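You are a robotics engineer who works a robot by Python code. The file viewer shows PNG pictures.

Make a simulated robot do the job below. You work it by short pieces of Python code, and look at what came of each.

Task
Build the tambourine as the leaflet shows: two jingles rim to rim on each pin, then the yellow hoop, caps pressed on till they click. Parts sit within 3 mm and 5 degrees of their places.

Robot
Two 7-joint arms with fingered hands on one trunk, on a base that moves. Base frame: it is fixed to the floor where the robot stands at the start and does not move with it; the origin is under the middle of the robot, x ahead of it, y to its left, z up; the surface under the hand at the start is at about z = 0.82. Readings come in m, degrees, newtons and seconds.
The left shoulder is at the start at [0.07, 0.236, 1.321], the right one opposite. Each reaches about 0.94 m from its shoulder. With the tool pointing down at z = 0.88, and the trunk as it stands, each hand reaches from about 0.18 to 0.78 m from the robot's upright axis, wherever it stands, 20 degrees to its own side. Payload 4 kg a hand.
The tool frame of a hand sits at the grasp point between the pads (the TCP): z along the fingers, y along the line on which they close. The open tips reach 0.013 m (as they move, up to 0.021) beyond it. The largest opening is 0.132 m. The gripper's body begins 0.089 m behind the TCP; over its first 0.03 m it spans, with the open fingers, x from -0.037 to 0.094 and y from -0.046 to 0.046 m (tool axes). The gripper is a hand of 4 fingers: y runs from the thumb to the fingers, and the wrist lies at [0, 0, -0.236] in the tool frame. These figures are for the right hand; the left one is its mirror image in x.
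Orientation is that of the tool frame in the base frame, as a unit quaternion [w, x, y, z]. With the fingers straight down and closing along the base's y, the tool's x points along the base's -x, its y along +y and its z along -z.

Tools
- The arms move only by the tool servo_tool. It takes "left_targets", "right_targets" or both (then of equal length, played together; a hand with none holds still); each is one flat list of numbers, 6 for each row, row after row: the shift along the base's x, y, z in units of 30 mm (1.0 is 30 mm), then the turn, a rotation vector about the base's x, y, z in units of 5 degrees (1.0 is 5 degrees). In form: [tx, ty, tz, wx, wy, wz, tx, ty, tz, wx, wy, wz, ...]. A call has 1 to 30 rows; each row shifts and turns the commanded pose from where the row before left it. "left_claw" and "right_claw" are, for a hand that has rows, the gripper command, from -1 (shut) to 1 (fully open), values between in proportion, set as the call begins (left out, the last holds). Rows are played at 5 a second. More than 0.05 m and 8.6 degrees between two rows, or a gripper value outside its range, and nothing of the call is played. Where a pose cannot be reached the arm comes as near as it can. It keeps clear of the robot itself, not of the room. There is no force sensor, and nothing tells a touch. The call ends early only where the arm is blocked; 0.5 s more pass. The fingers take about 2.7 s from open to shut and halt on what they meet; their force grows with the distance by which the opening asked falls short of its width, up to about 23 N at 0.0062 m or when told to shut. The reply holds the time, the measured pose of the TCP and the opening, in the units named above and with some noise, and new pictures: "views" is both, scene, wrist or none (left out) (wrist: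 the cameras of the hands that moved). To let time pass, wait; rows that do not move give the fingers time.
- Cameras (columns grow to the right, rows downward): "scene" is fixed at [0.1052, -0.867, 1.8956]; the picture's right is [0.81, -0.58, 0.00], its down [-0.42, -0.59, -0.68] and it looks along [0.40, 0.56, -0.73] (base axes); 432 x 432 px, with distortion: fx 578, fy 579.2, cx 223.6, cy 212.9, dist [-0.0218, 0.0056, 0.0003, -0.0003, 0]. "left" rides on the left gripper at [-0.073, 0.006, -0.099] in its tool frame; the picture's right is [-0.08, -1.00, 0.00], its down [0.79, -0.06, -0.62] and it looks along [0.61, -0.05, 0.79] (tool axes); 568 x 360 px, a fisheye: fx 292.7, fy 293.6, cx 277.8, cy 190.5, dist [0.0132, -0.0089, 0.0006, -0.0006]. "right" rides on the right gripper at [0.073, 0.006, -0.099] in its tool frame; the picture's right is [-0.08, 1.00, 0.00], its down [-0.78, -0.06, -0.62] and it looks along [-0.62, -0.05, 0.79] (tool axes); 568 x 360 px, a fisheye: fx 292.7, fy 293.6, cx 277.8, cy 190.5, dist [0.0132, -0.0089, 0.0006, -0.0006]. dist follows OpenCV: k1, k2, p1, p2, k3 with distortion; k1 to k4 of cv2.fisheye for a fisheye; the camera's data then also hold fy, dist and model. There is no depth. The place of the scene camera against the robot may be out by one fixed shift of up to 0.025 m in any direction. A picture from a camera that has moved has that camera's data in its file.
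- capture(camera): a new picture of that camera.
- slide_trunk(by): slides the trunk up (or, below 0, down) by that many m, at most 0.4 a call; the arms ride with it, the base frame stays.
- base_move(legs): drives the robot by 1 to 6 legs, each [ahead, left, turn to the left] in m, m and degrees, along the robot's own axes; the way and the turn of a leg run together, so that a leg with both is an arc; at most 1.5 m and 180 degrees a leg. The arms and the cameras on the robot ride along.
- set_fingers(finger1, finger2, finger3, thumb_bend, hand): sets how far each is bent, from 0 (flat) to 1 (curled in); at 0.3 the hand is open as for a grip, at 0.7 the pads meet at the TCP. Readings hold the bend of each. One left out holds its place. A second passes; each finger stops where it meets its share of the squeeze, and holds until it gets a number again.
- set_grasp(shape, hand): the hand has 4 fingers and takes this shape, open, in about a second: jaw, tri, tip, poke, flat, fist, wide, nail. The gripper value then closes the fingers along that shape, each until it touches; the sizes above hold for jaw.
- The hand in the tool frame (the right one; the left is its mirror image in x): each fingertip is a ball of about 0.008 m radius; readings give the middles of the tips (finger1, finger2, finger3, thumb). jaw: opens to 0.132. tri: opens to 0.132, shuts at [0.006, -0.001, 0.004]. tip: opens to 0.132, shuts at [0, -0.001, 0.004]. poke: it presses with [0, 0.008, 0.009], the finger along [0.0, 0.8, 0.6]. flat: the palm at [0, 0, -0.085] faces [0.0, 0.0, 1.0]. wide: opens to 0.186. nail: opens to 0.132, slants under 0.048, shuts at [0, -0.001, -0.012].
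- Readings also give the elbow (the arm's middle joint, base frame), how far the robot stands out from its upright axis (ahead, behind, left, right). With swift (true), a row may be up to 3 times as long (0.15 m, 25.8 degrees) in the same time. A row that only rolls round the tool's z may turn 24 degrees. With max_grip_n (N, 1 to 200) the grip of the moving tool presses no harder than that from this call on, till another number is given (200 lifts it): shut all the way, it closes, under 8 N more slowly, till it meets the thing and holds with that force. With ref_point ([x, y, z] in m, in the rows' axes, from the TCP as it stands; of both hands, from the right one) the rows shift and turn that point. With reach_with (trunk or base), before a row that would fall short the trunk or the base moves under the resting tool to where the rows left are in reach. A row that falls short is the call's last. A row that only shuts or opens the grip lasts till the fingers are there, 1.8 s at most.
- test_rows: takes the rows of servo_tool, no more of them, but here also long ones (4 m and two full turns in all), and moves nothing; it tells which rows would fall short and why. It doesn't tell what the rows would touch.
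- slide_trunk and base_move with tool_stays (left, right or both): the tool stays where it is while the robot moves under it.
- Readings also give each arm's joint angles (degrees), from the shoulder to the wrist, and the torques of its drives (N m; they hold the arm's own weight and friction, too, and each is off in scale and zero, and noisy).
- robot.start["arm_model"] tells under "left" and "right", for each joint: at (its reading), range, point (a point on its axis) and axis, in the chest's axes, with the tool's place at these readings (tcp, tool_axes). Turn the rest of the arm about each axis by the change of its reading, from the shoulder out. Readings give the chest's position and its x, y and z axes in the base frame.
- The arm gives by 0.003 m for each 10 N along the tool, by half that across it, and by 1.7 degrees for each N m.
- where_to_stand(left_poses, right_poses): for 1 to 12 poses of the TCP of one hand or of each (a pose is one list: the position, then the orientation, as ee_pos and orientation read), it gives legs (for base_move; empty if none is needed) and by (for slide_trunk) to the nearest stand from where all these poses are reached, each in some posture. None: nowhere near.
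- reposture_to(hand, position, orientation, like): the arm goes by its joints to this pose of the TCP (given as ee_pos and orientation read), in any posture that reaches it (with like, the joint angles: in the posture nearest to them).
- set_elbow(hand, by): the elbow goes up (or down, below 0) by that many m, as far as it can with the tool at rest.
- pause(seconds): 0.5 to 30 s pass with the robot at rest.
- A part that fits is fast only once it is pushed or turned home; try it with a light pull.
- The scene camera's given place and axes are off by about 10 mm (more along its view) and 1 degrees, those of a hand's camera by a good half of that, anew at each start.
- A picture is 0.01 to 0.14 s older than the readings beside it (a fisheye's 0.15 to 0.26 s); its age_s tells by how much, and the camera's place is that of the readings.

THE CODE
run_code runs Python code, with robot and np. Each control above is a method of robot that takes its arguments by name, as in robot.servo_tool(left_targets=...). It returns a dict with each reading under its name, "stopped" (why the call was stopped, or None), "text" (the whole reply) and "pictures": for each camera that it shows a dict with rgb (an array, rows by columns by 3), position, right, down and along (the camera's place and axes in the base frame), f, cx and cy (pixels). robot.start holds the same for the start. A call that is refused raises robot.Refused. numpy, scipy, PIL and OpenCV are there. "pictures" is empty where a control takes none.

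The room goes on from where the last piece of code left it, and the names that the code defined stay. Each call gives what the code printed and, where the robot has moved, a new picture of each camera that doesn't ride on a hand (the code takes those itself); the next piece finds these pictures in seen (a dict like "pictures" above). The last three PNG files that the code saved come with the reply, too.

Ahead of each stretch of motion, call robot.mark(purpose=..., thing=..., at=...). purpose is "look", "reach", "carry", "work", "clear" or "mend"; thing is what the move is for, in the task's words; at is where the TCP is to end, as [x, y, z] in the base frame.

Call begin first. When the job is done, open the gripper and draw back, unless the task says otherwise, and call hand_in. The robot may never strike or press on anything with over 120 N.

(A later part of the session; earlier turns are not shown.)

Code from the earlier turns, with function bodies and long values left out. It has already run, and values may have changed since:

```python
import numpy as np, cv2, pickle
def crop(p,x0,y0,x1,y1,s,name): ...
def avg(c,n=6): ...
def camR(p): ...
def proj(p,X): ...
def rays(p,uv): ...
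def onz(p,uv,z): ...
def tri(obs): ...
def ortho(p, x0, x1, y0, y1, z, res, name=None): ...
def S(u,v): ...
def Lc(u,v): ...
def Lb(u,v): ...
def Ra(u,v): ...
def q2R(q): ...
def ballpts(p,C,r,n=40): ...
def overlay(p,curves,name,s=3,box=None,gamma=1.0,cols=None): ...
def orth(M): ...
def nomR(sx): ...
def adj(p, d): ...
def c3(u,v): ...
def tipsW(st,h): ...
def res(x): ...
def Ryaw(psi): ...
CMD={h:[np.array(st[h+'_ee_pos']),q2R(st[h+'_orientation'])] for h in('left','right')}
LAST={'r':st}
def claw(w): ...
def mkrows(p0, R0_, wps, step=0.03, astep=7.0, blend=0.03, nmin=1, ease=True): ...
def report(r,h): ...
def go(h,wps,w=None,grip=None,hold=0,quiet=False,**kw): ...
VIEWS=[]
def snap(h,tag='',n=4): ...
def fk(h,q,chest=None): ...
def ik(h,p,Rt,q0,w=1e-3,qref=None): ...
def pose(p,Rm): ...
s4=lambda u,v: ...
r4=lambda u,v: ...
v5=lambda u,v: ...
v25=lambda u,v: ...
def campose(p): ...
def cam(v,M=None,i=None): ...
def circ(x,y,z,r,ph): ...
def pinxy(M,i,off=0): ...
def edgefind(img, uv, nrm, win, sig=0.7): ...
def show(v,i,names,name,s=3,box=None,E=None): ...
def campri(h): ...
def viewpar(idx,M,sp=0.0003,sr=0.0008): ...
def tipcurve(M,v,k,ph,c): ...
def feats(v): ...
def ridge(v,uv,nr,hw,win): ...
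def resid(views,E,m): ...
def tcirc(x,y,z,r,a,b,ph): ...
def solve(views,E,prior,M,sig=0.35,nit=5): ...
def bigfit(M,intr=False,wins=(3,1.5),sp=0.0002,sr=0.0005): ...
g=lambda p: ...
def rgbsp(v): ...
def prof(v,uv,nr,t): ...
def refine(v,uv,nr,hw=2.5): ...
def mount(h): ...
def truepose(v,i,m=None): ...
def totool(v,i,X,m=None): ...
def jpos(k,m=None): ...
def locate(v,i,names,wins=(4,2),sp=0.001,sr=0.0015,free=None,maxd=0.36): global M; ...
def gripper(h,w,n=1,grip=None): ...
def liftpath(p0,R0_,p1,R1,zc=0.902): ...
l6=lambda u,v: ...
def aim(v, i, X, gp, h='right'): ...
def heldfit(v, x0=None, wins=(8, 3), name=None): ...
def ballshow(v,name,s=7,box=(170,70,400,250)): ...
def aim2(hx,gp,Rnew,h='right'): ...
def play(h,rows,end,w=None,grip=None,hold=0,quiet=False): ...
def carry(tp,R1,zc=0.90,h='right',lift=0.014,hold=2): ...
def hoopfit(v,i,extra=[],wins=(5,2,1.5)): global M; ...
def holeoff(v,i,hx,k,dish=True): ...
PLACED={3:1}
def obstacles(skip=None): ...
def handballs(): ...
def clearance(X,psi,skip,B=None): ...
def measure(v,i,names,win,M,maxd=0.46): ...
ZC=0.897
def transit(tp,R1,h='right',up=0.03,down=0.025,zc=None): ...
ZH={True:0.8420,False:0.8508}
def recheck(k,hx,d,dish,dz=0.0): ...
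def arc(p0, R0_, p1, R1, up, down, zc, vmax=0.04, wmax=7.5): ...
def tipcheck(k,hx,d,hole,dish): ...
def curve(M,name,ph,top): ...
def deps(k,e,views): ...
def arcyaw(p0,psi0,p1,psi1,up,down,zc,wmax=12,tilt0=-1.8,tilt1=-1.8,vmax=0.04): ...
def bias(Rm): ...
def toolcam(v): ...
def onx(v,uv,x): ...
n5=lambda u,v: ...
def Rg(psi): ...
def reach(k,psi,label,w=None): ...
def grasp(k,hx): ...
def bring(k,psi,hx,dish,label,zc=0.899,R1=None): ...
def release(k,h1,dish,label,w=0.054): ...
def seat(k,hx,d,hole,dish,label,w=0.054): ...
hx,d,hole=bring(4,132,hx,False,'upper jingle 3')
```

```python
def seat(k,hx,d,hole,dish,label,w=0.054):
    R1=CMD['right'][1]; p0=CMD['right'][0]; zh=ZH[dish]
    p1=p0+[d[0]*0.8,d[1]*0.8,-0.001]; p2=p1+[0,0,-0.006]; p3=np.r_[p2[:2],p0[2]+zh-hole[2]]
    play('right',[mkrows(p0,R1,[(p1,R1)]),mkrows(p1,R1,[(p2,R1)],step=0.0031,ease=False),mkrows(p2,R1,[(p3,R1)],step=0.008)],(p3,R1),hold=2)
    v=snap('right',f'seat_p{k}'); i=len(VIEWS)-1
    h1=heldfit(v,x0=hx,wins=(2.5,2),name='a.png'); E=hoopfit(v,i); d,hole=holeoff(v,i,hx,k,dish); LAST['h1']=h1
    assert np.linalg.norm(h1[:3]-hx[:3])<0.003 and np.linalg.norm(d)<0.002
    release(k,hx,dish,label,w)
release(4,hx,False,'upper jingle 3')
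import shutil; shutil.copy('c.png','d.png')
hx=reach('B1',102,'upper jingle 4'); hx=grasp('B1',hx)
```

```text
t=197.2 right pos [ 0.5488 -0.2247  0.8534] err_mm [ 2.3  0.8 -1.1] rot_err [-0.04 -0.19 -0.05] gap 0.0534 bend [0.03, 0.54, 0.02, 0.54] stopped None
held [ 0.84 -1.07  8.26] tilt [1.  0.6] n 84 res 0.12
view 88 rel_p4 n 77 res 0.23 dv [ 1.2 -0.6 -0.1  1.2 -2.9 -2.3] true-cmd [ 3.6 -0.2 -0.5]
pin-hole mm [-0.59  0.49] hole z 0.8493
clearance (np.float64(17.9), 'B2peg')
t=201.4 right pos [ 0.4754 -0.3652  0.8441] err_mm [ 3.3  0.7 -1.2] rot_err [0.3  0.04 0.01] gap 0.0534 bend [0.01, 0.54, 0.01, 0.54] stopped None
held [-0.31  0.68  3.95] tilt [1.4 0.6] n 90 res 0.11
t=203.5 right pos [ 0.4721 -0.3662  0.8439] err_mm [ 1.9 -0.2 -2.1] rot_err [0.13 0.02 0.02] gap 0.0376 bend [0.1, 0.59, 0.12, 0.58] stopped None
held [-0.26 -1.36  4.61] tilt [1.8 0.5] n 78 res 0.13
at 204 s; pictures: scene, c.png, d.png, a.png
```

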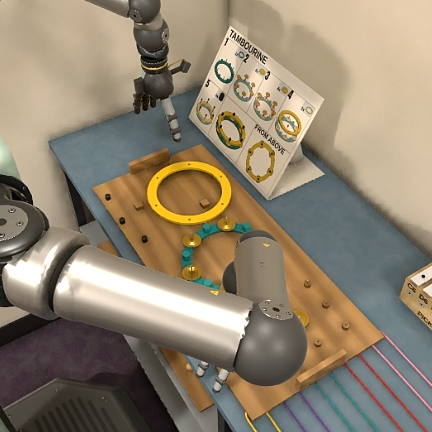

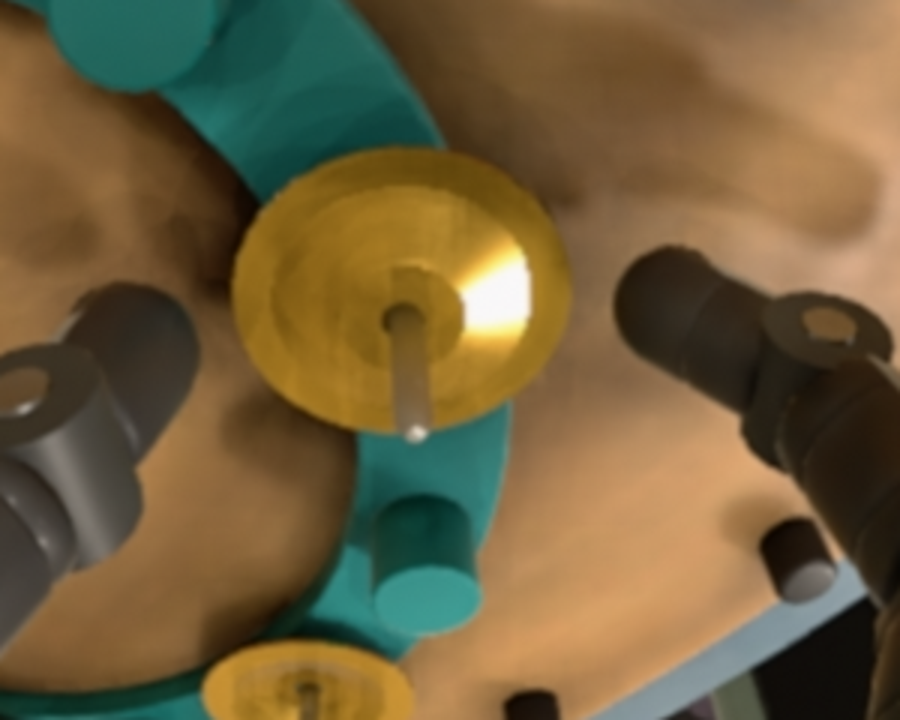

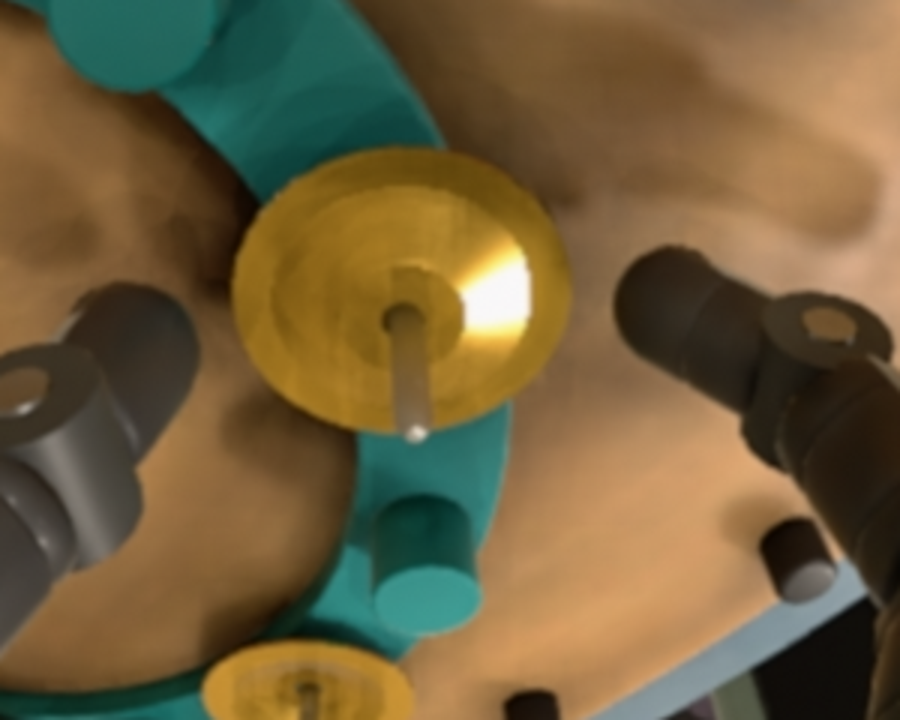

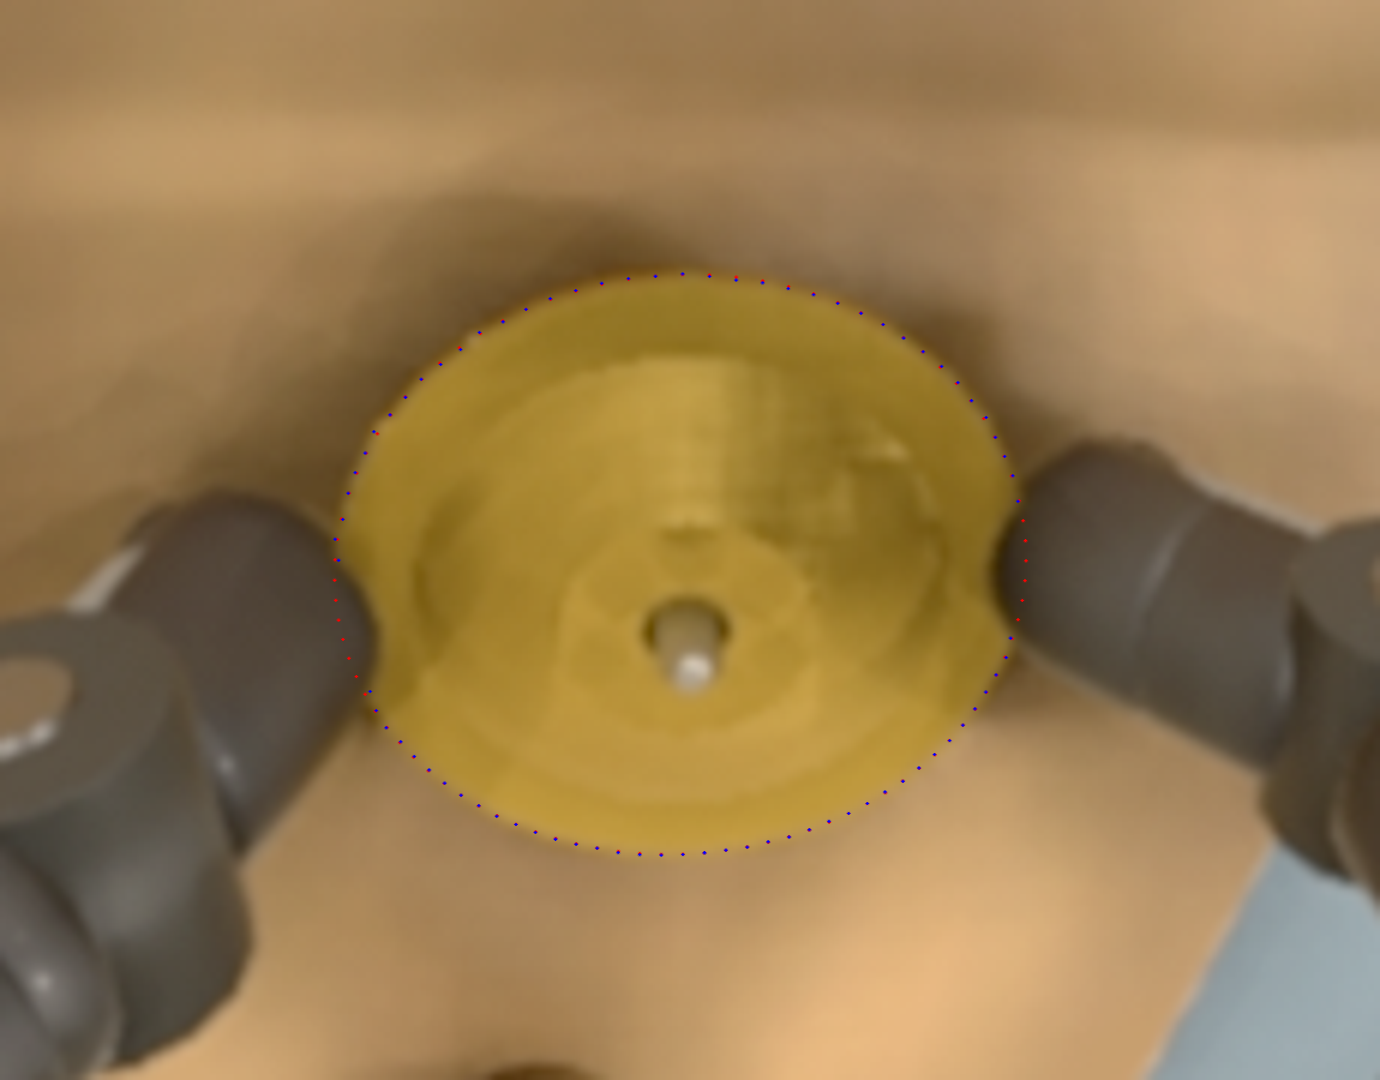

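```python
hx,d,hole=bring(3,78,hx,False,'upper jingle 4')
```

```text
clearance (np.float64(12.9), 'cap4')
t=207.8 right pos [ 0.505 -0.137  0.886] err_mm [ 1.   0.8 -1.1] rot_err [ 0.11  0.07 -0.25] gap 0.0374 bend [0.11, 0.59, 0.13, 0.58] stopped None
held [-0.4  -1.29  4.91] tilt [ 2.2 -0.4] n 51 res 0.1
view 91 hover_p3 n 76 res 0.19 dv [ 1.4  1.4 -2.7 -0.2  0.1 -1.9] true-cmd [1.7 0.7 0.7]
pin-hole mm [-0.4  -0.62] hole z 0.8865
t=208.5 right pos [ 0.5062 -0.137   0.8713] err_mm [ 2.4  1.  -2.2] rot_err [ 0.13  0.23 -0.18] gap 0.0374 bend [0.11, 0.59, 0.13, 0.58] stopped None
held [-0.31 -1.27  4.8 ] tilt [ 2.1 -0.4] n 44 res 0.08
view 92 tip_p3 n 64 res 0.27 dv [ 1.8 -1.2 -1.3  0.1 -0.5 -1.6] true-cmd [ 1.5  0.4 -0.9]
pin-hole mm [-0.09 -0.04] hole z 0.8713
at 209 s; pictures: scene, b.png, c.png
```

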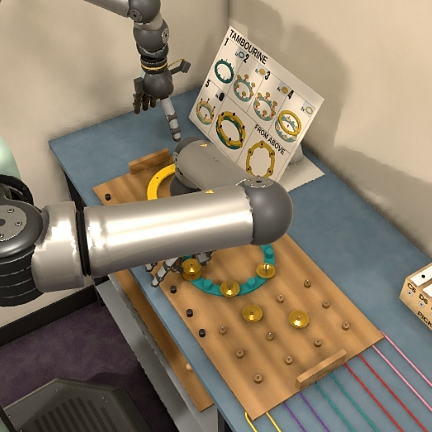

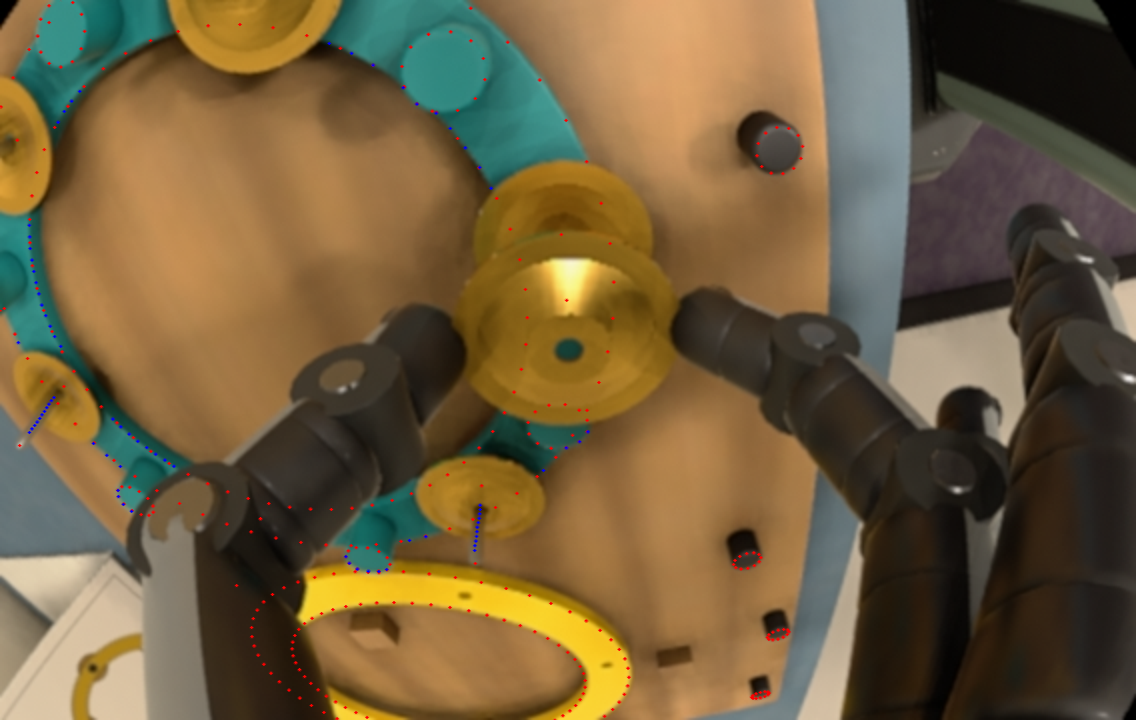

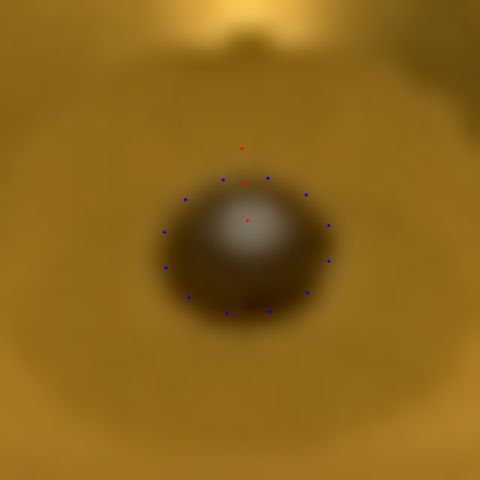

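```python
seat(3,hx,d,hole,False,'upper jingle 4')
```

```text
t=210.2 right pos [ 0.506  -0.1379  0.853 ] err_mm [ 2.2  0.1 -2. ] rot_err [ 0.13  0.23 -0.18] gap 0.0375 bend [0.11, 0.59, 0.13, 0.58] stopped None
held [-0.36 -1.14  4.69] tilt [ 2.  -0.8] n 51 res 0.08
view 93 seat_p3 n 66 res 0.3 dv [ 0.7 -0.5  0.4 -1.2 -1.4  0. ] true-cmd [ 1.5 -0.7 -0.1]
pin-hole mm [-0.05  1.12] hole z 0.8537
t=211.8 right pos [ 0.5063 -0.1381  0.8532] err_mm [ 2.5 -0.1 -1.8] rot_err [ 0.13  0.23 -0.34] gap 0.0521 bend [0.02, 0.54, 0.05, 0.54] stopped None
held [-0.36 -0.85  8.94] tilt [1.2 0.9] n 86 res 0.11
view 94 rel_p3 n 68 res 0.27 dv [ 0.7 -0.5  0.3 -1.2 -1.  -0.3] true-cmd [ 1.8 -1.   0.3]
pin-hole mm [0.11 1.12] hole z 0.8499
at 212 s; pictures: scene, a.png, c.png
```

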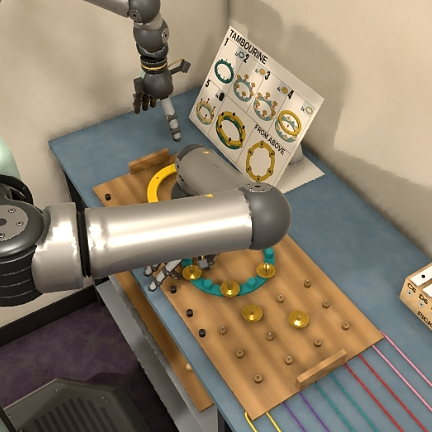

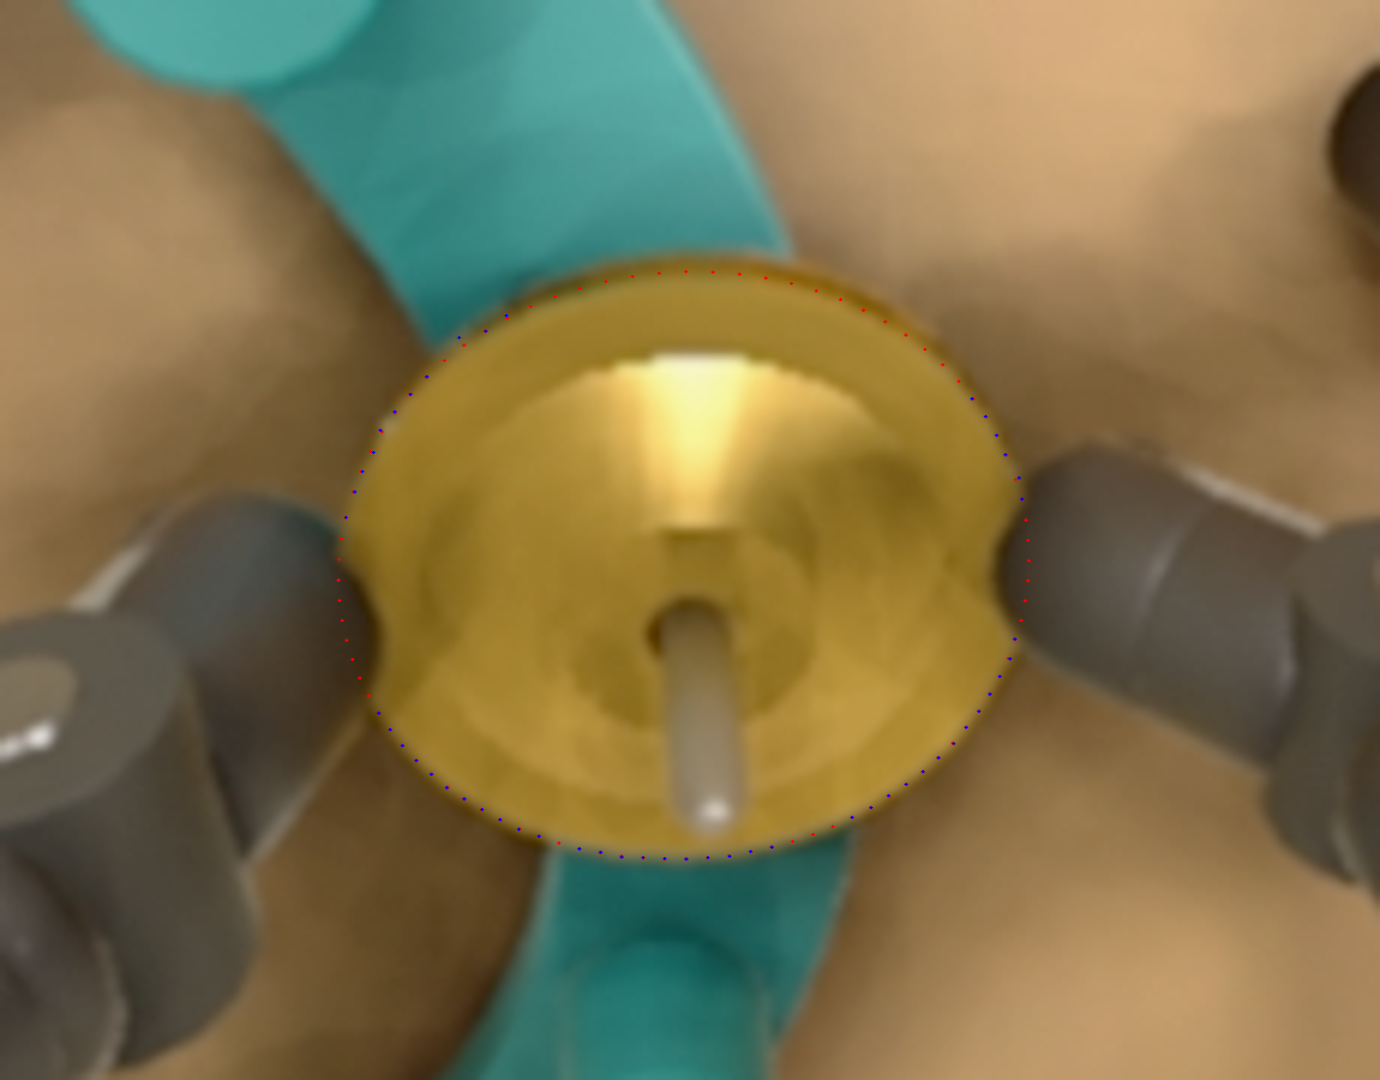

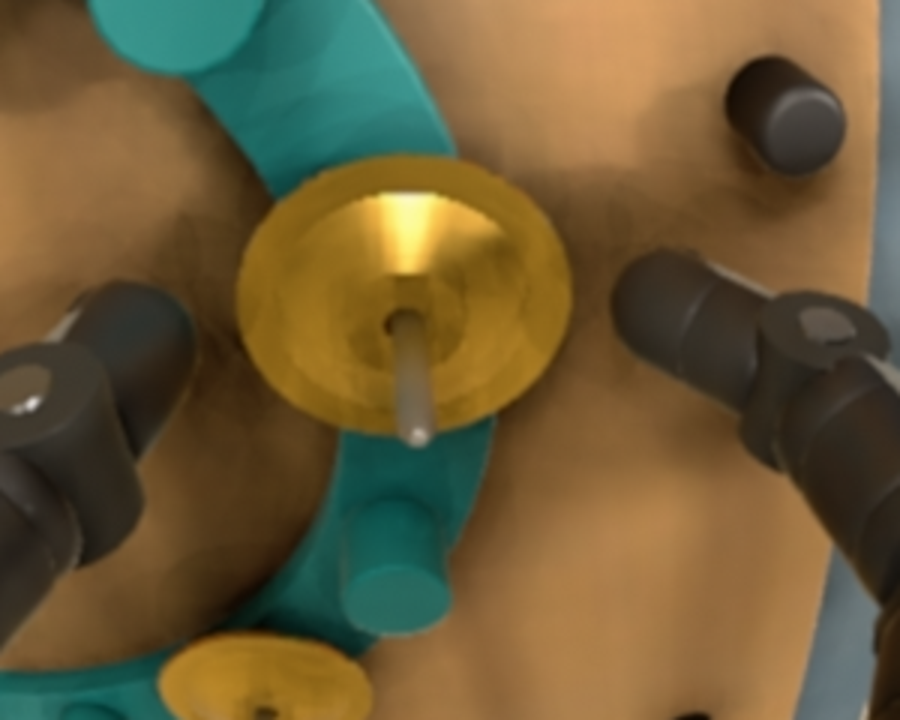

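```python
hx=reach('B3',87,'upper jingle 5'); hx=grasp('B3',hx)
hx,d,hole=bring(0,87,hx,False,'upper jingle 5')
```

```text
clearance (np.float64(11.0), 'B2peg')
t=216.4 right pos [ 0.6247 -0.3742  0.844 ] err_mm [ 0.6 -0.5 -1.3] rot_err [-0.04 -0.16 -0.32] gap 0.0526 bend [0.01, 0.54, 0.01, 0.54] stopped None
held [-1.18  0.27  4.38] tilt [1.2 0.1] n 90 res 0.09
t=218.7 right pos [ 0.6262 -0.3731  0.845 ] err_mm [ 3.5 -0.6 -0.6] rot_err [-0.04 -0.16 -0.32] gap 0.0413 bend [0.08, 0.58, 0.12, 0.57] stopped None
held [ 0.5  -1.86  3.69] tilt [1.3 0.3] n 85 res 0.11
clearance (np.float64(15.4), 'teal')
t=223.1 right pos [ 0.7017 -0.1474  0.8849] err_mm [ 2.2  0.4 -1.3] rot_err [-0.04 -0.   -0.32] gap 0.0409 bend [0.07, 0.58, 0.13, 0.57] stopped None
held [ 0.84 -2.09  3.66] tilt [1.2 0.6] n 56 res 0.1
view 97 hover_p0 n 31 res 0.18 dv [ 0.2  2.3 -0.1 -0.8 -0.6  0.5] true-cmd [2.6 1.1 0. ]
pin-hole mm [-1.68 -0.76] hole z 0.8861
t=223.8 right pos [ 0.7009 -0.1485  0.8706] err_mm [ 1.9 -0.5 -2.3] rot_err [-0.2   0.   -0.32] gap 0.0409 bend [0.07, 0.58, 0.13, 0.57] stopped None
held [ 1.15 -1.95  3.46] tilt [1.2 0.2] n 51 res 0.08
view 98 tip_p0 n 24 res 0.25 dv [ 0.9  0.8 -1.1 -0.6 -0.1  0.4] true-cmd [ 2.1  0.4 -1.5]
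pin-hole mm [-0.45  0.55] hole z 0.8715
at 224 s; pictures: scene, a.png, b.png, c.png
```

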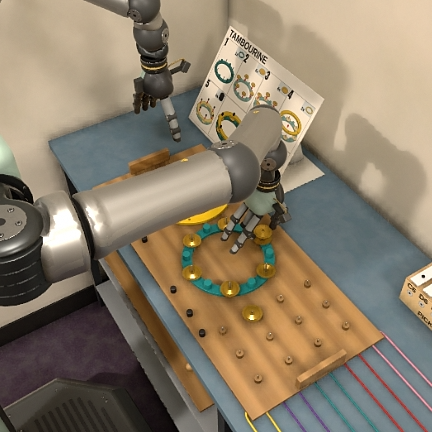

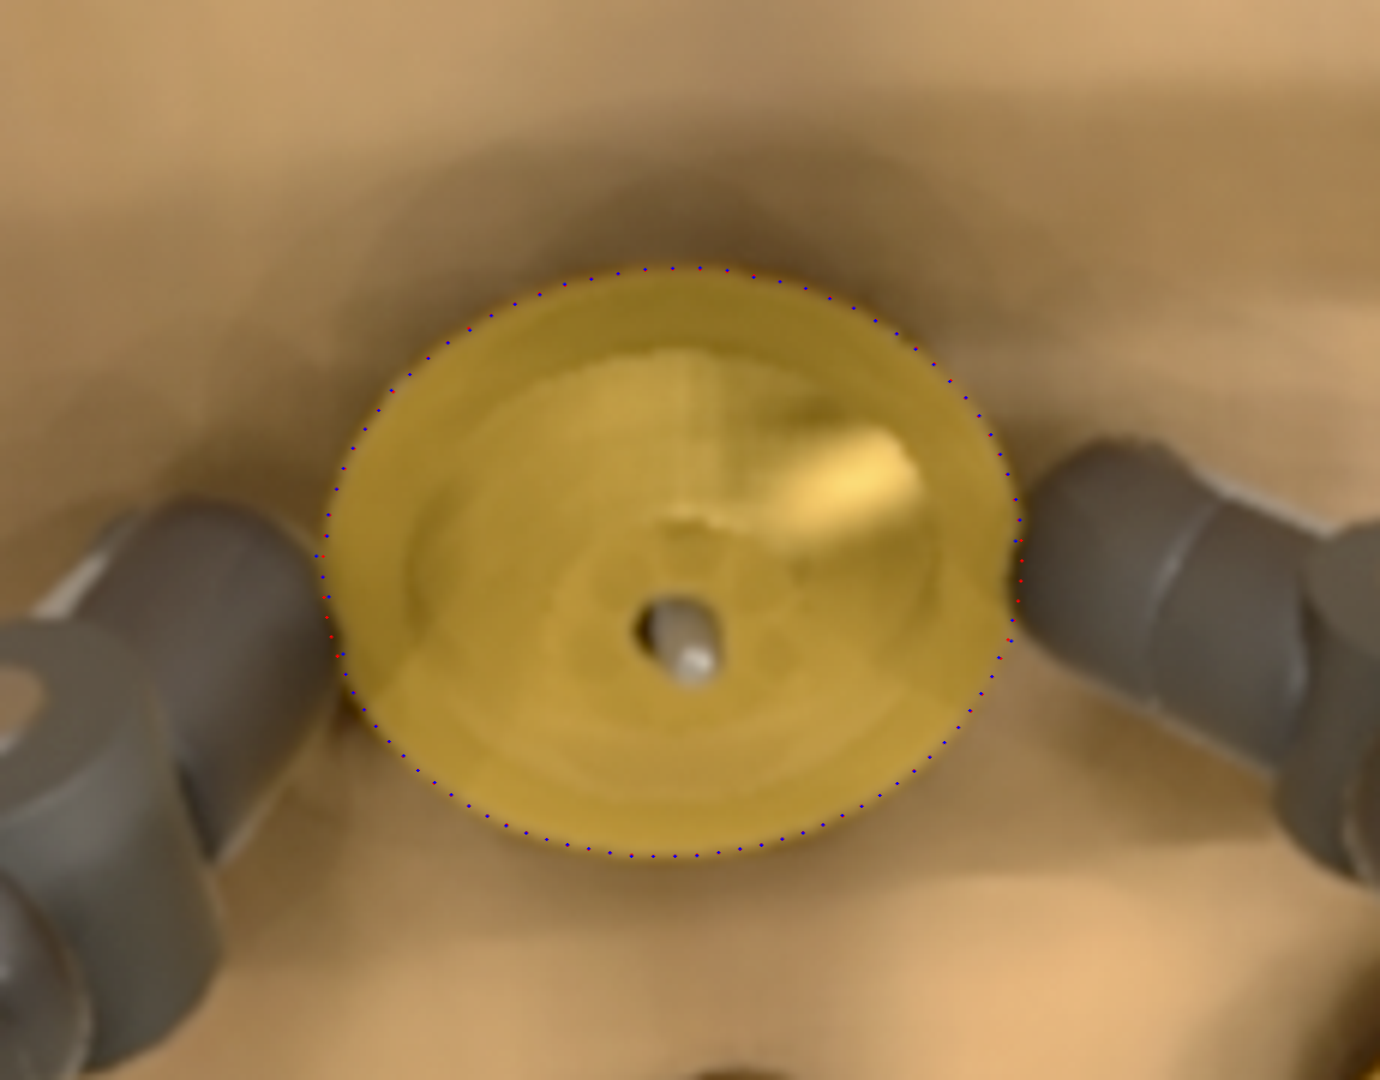

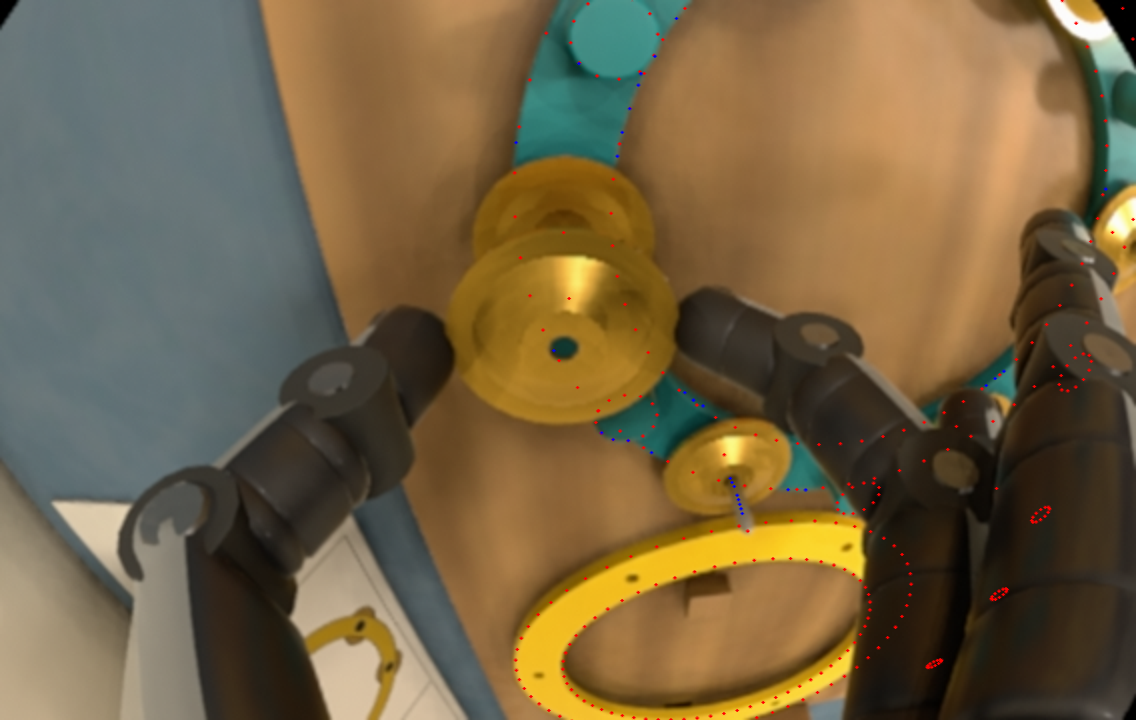

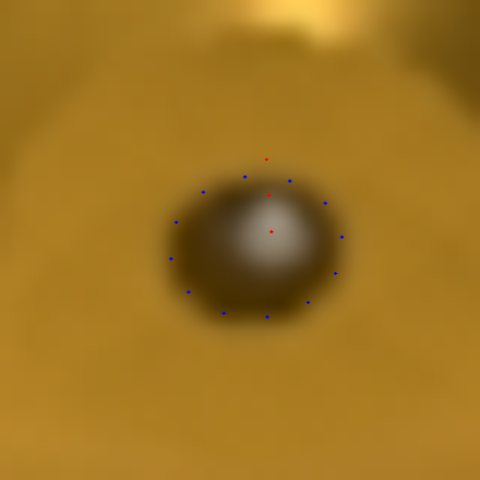

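```python
seat(0,hx,d,hole,False,'upper jingle 5')
```

```text
t=225.5 right pos [ 0.6999 -0.1471  0.8513] err_mm [ 1.2  0.5 -2.9] rot_err [-0.2   0.   -0.32] gap 0.0409 bend [0.07, 0.58, 0.13, 0.57] stopped None
held [ 1.3  -2.2   3.65] tilt [ 1.  -0.7] n 46 res 0.1
view 99 seat_p0 n 47 res 0.21 dv [ 2.   0.3  0.6 -0.8 -0.4  1.1] true-cmd [ 1.5  0.7 -1.3]
pin-hole mm [ 0.5 -0.2] hole z 0.853
t=227.0 right pos [ 0.7    -0.147   0.8516] err_mm [ 1.3  0.6 -2.6] rot_err [-0.13 -0.24 -0.4 ] gap 0.0535 bend [0.03, 0.54, 0.03, 0.54] stopped None
held [ 2.06 -2.27  7.65] tilt [0.6 0. ] n 84 res 0.15
view 100 rel_p0 n 45 res 0.26 dv [ 2.   0.3  0.2 -1.  -0.8  1.3] true-cmd [ 1.5  0.5 -0.8]
pin-hole mm [0.27 0.87] hole z 0.8492
at 227 s; pictures: scene, a.png, c.png
```

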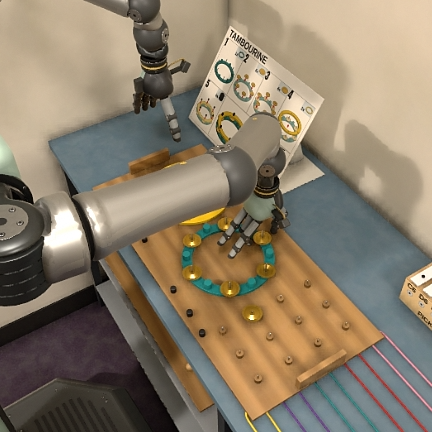

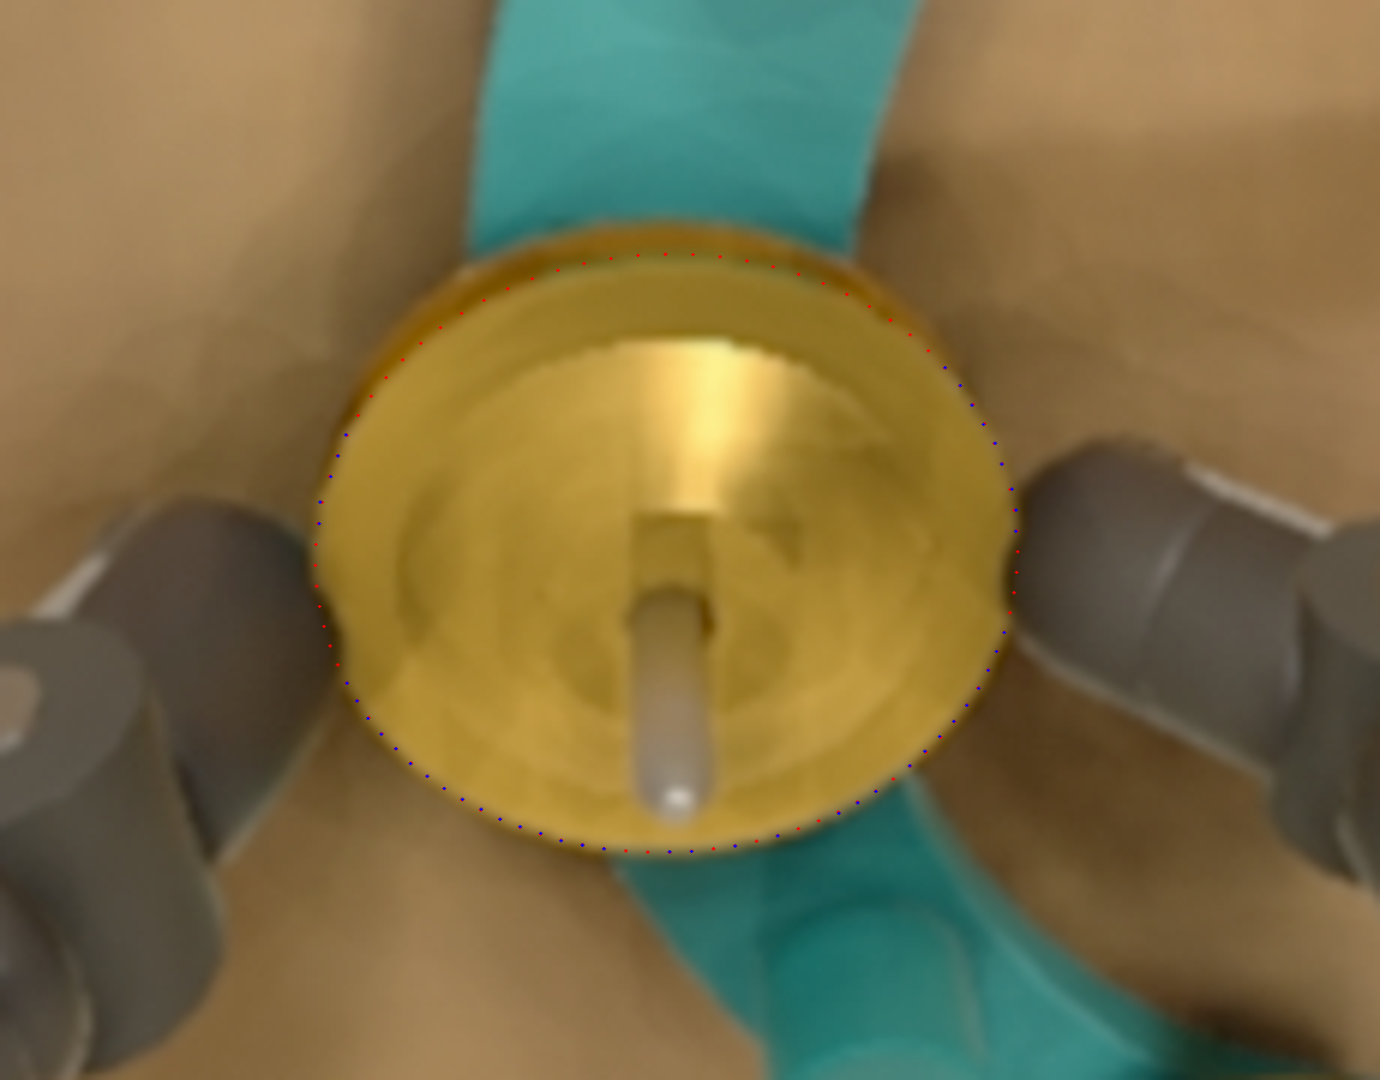

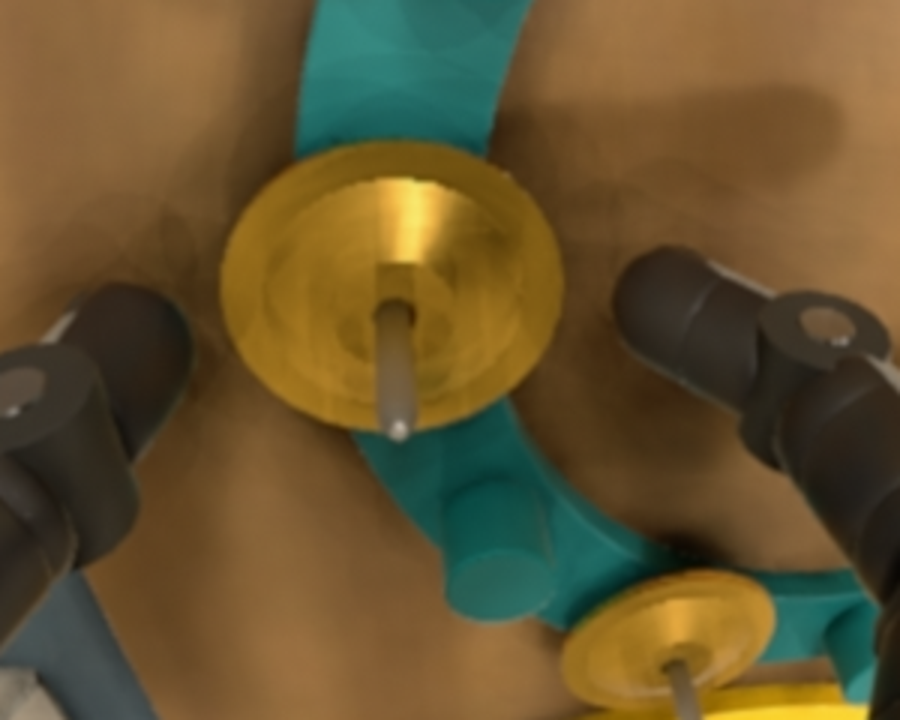

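```python
hx=reach('A2',55,'upper jingle 6'); hx=grasp('A2',hx)
hx,d,hole=bring(5,42,hx,False,'upper jingle 6')
```

```text
clearance (np.float64(15.2), 'cap6')
t=231.5 right pos [ 0.5548 -0.304   0.8437] err_mm [ 3.1  0.1 -1.6] rot_err [0.11 0.03 0.03] gap 0.0534 bend [0.02, 0.54, 0.04, 0.54] stopped None
held [1.65 0.34 4.04] tilt [1.4 0.3] n 86 res 0.12
t=233.5 right pos [ 0.5517 -0.3036  0.8443] err_mm [ 2.2  0.9 -1.6] rot_err [0.11 0.03 0.03] gap 0.039 bend [0.09, 0.59, 0.1, 0.57] stopped None
held [-0.34 -2.15  3.73] tilt [1.2 0.3] n 78 res 0.08
clearance (np.float64(14.0), 'teal')
t=236.3 right pos [ 0.6473 -0.2293  0.8843] err_mm [ 1.5  0.9 -2. ] rot_err [-0.25  0.14 -0.27] gap 0.0386 bend [0.14, 0.59, 0.14, 0.57] stopped None
held [-0.63 -2.13  4.3 ] tilt [ 1.  -0.3] n 58 res 0.09
view 103 hover_p5 n 61 res 0.21 dv [ 2.2  0.5 -0.7 -0.   0.3  1.8] true-cmd [ 2.4  2.6 -0.7]
pin-hole mm [-1.21 -1.84] hole z 0.8849
t=237.0 right pos [ 0.6475 -0.2299  0.8727] err_mm [ 2.1  0.9 -1.5] rot_err [-0.25  0.14 -0.27] gap 0.0386 bend [0.14, 0.59, 0.13, 0.57] stopped None
held [-0.25 -2.11  4.12] tilt [ 1.1 -0.5] n 50 res 0.08
view 104 tip_p5 n 56 res 0.15 dv [ 1.2  0.9 -0.3 -1.1 -0.1  2.9] true-cmd [ 1.9  1.8 -1.2]
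pin-hole mm [-0.11 -0.25] hole z 0.8724
at 237 s; pictures: scene, a.png, b.png, c.png
```

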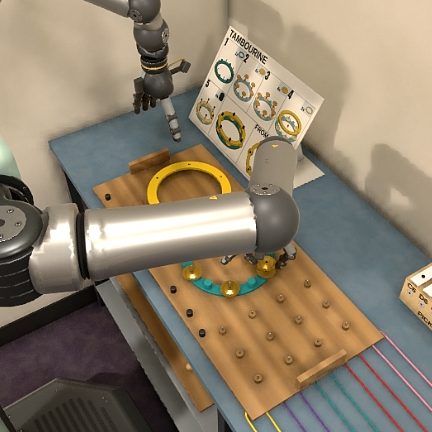

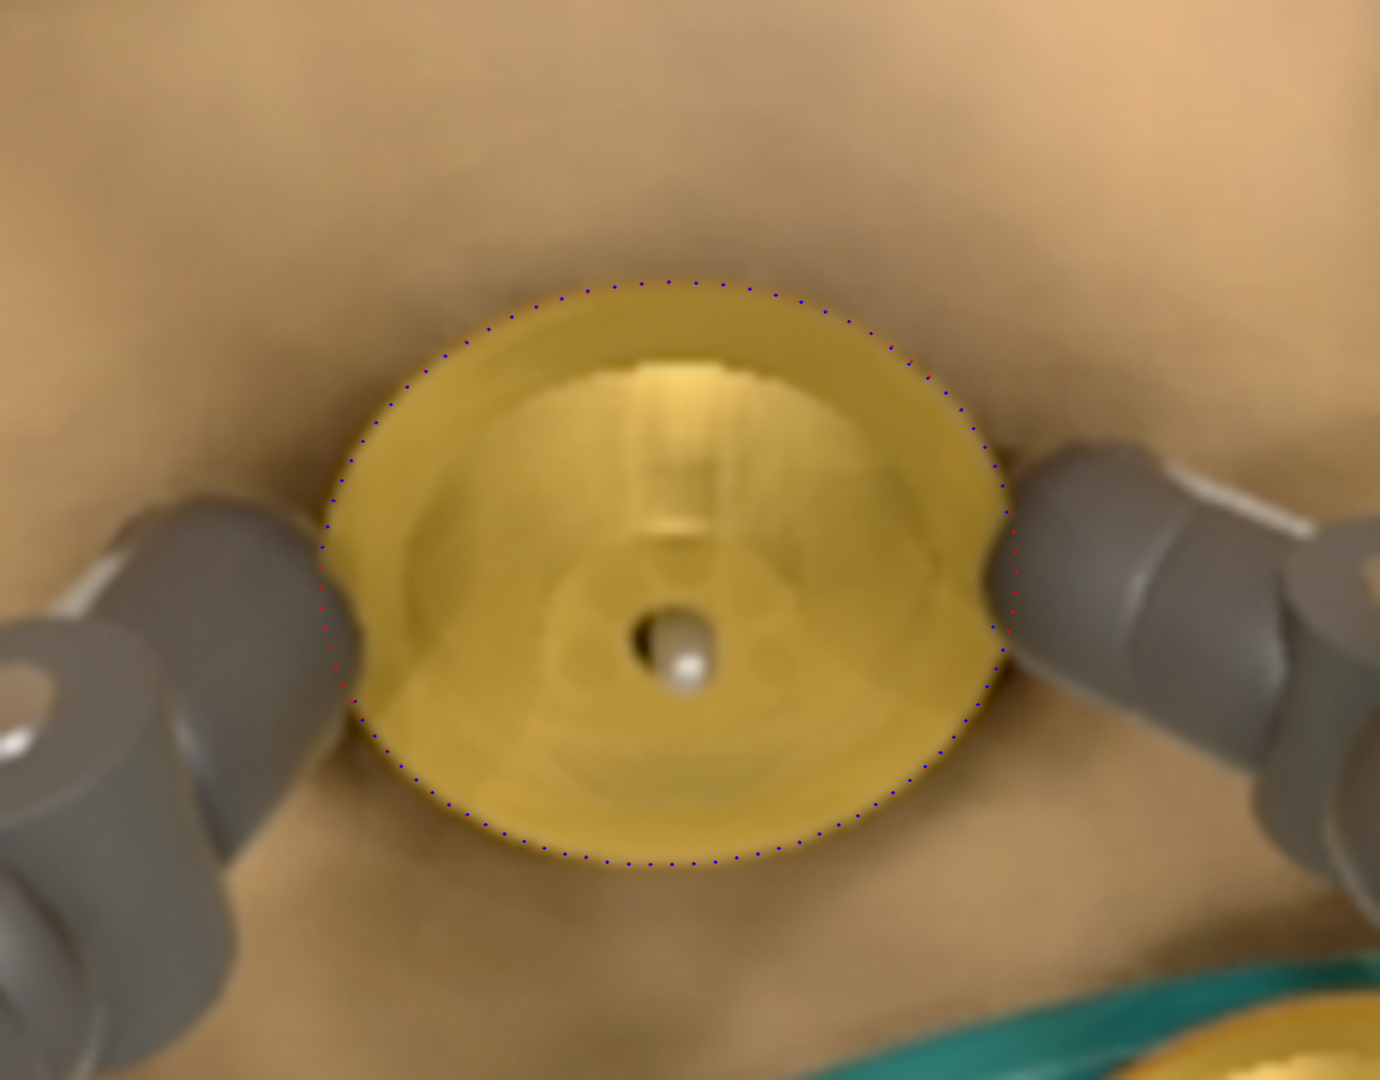

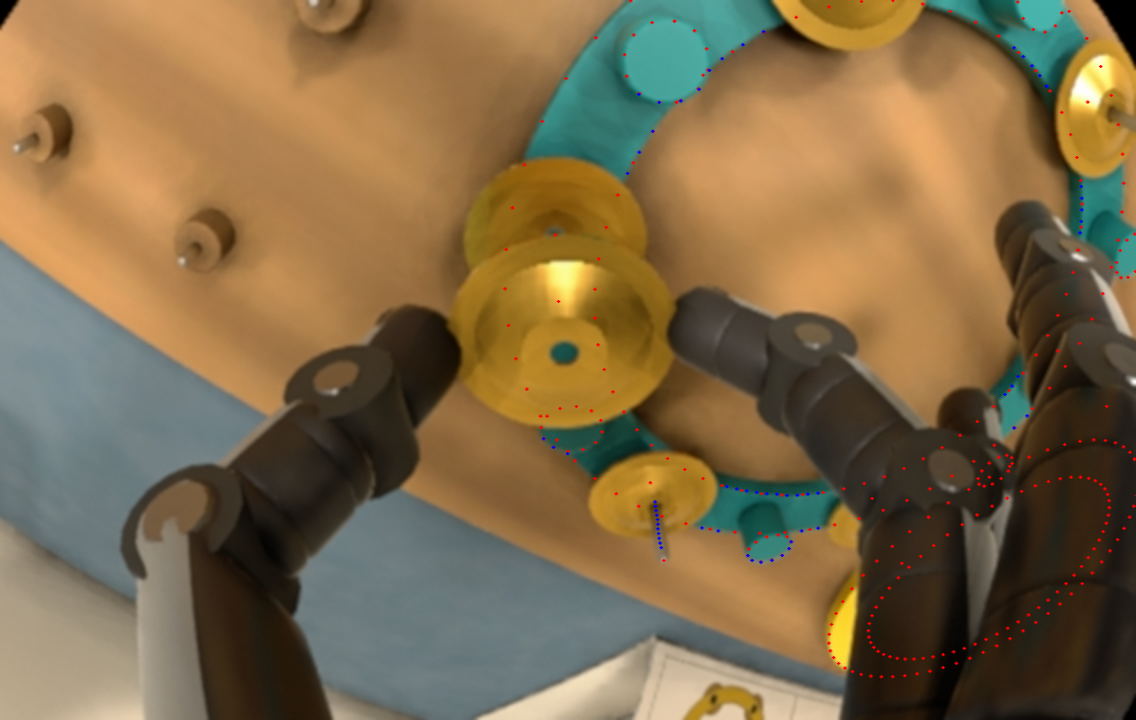

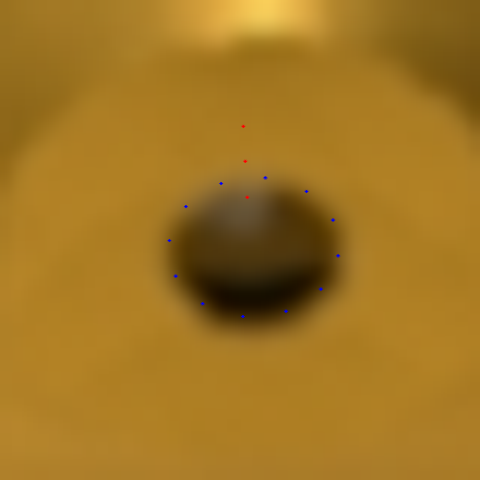

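```python
seat(5,hx,d,hole,False,'upper jingle 6')
```

```text
t=238.7 right pos [ 0.6469 -0.2314  0.8539] err_mm [ 1.5 -0.4 -0.7] rot_err [-0.25  0.14 -0.27] gap 0.0385 bend [0.14, 0.59, 0.13, 0.57] stopped None
held [-0.33 -2.1   4.07] tilt [ 1.5 -0.7] n 46 res 0.08
view 105 seat_p5 n 59 res 0.16 dv [ 1.9  0.4  0.2 -0.6  0.2  1.5] true-cmd [1.5 1.1 0.1]
pin-hole mm [0.39 0.71] hole z 0.8541
t=240.3 right pos [ 0.6469 -0.2314  0.854 ] err_mm [ 1.5 -0.4 -0.6] rot_err [-0.25  0.14 -0.27] gap 0.0527 bend [0.02, 0.54, 0.03, 0.54] stopped None
held [-0.23 -2.04  9.67] tilt [ 1.9 -0.4] n 88 res 0.12
view 106 rel_p5 n 68 res 0.22 dv [ 1.9  0.4  0.2 -1.   0.8  1.4] true-cmd [1.6 1.1 0.2]
pin-hole mm [0.48 0.51] hole z 0.8487
at 240 s; pictures: scene, a.png, c.png
```

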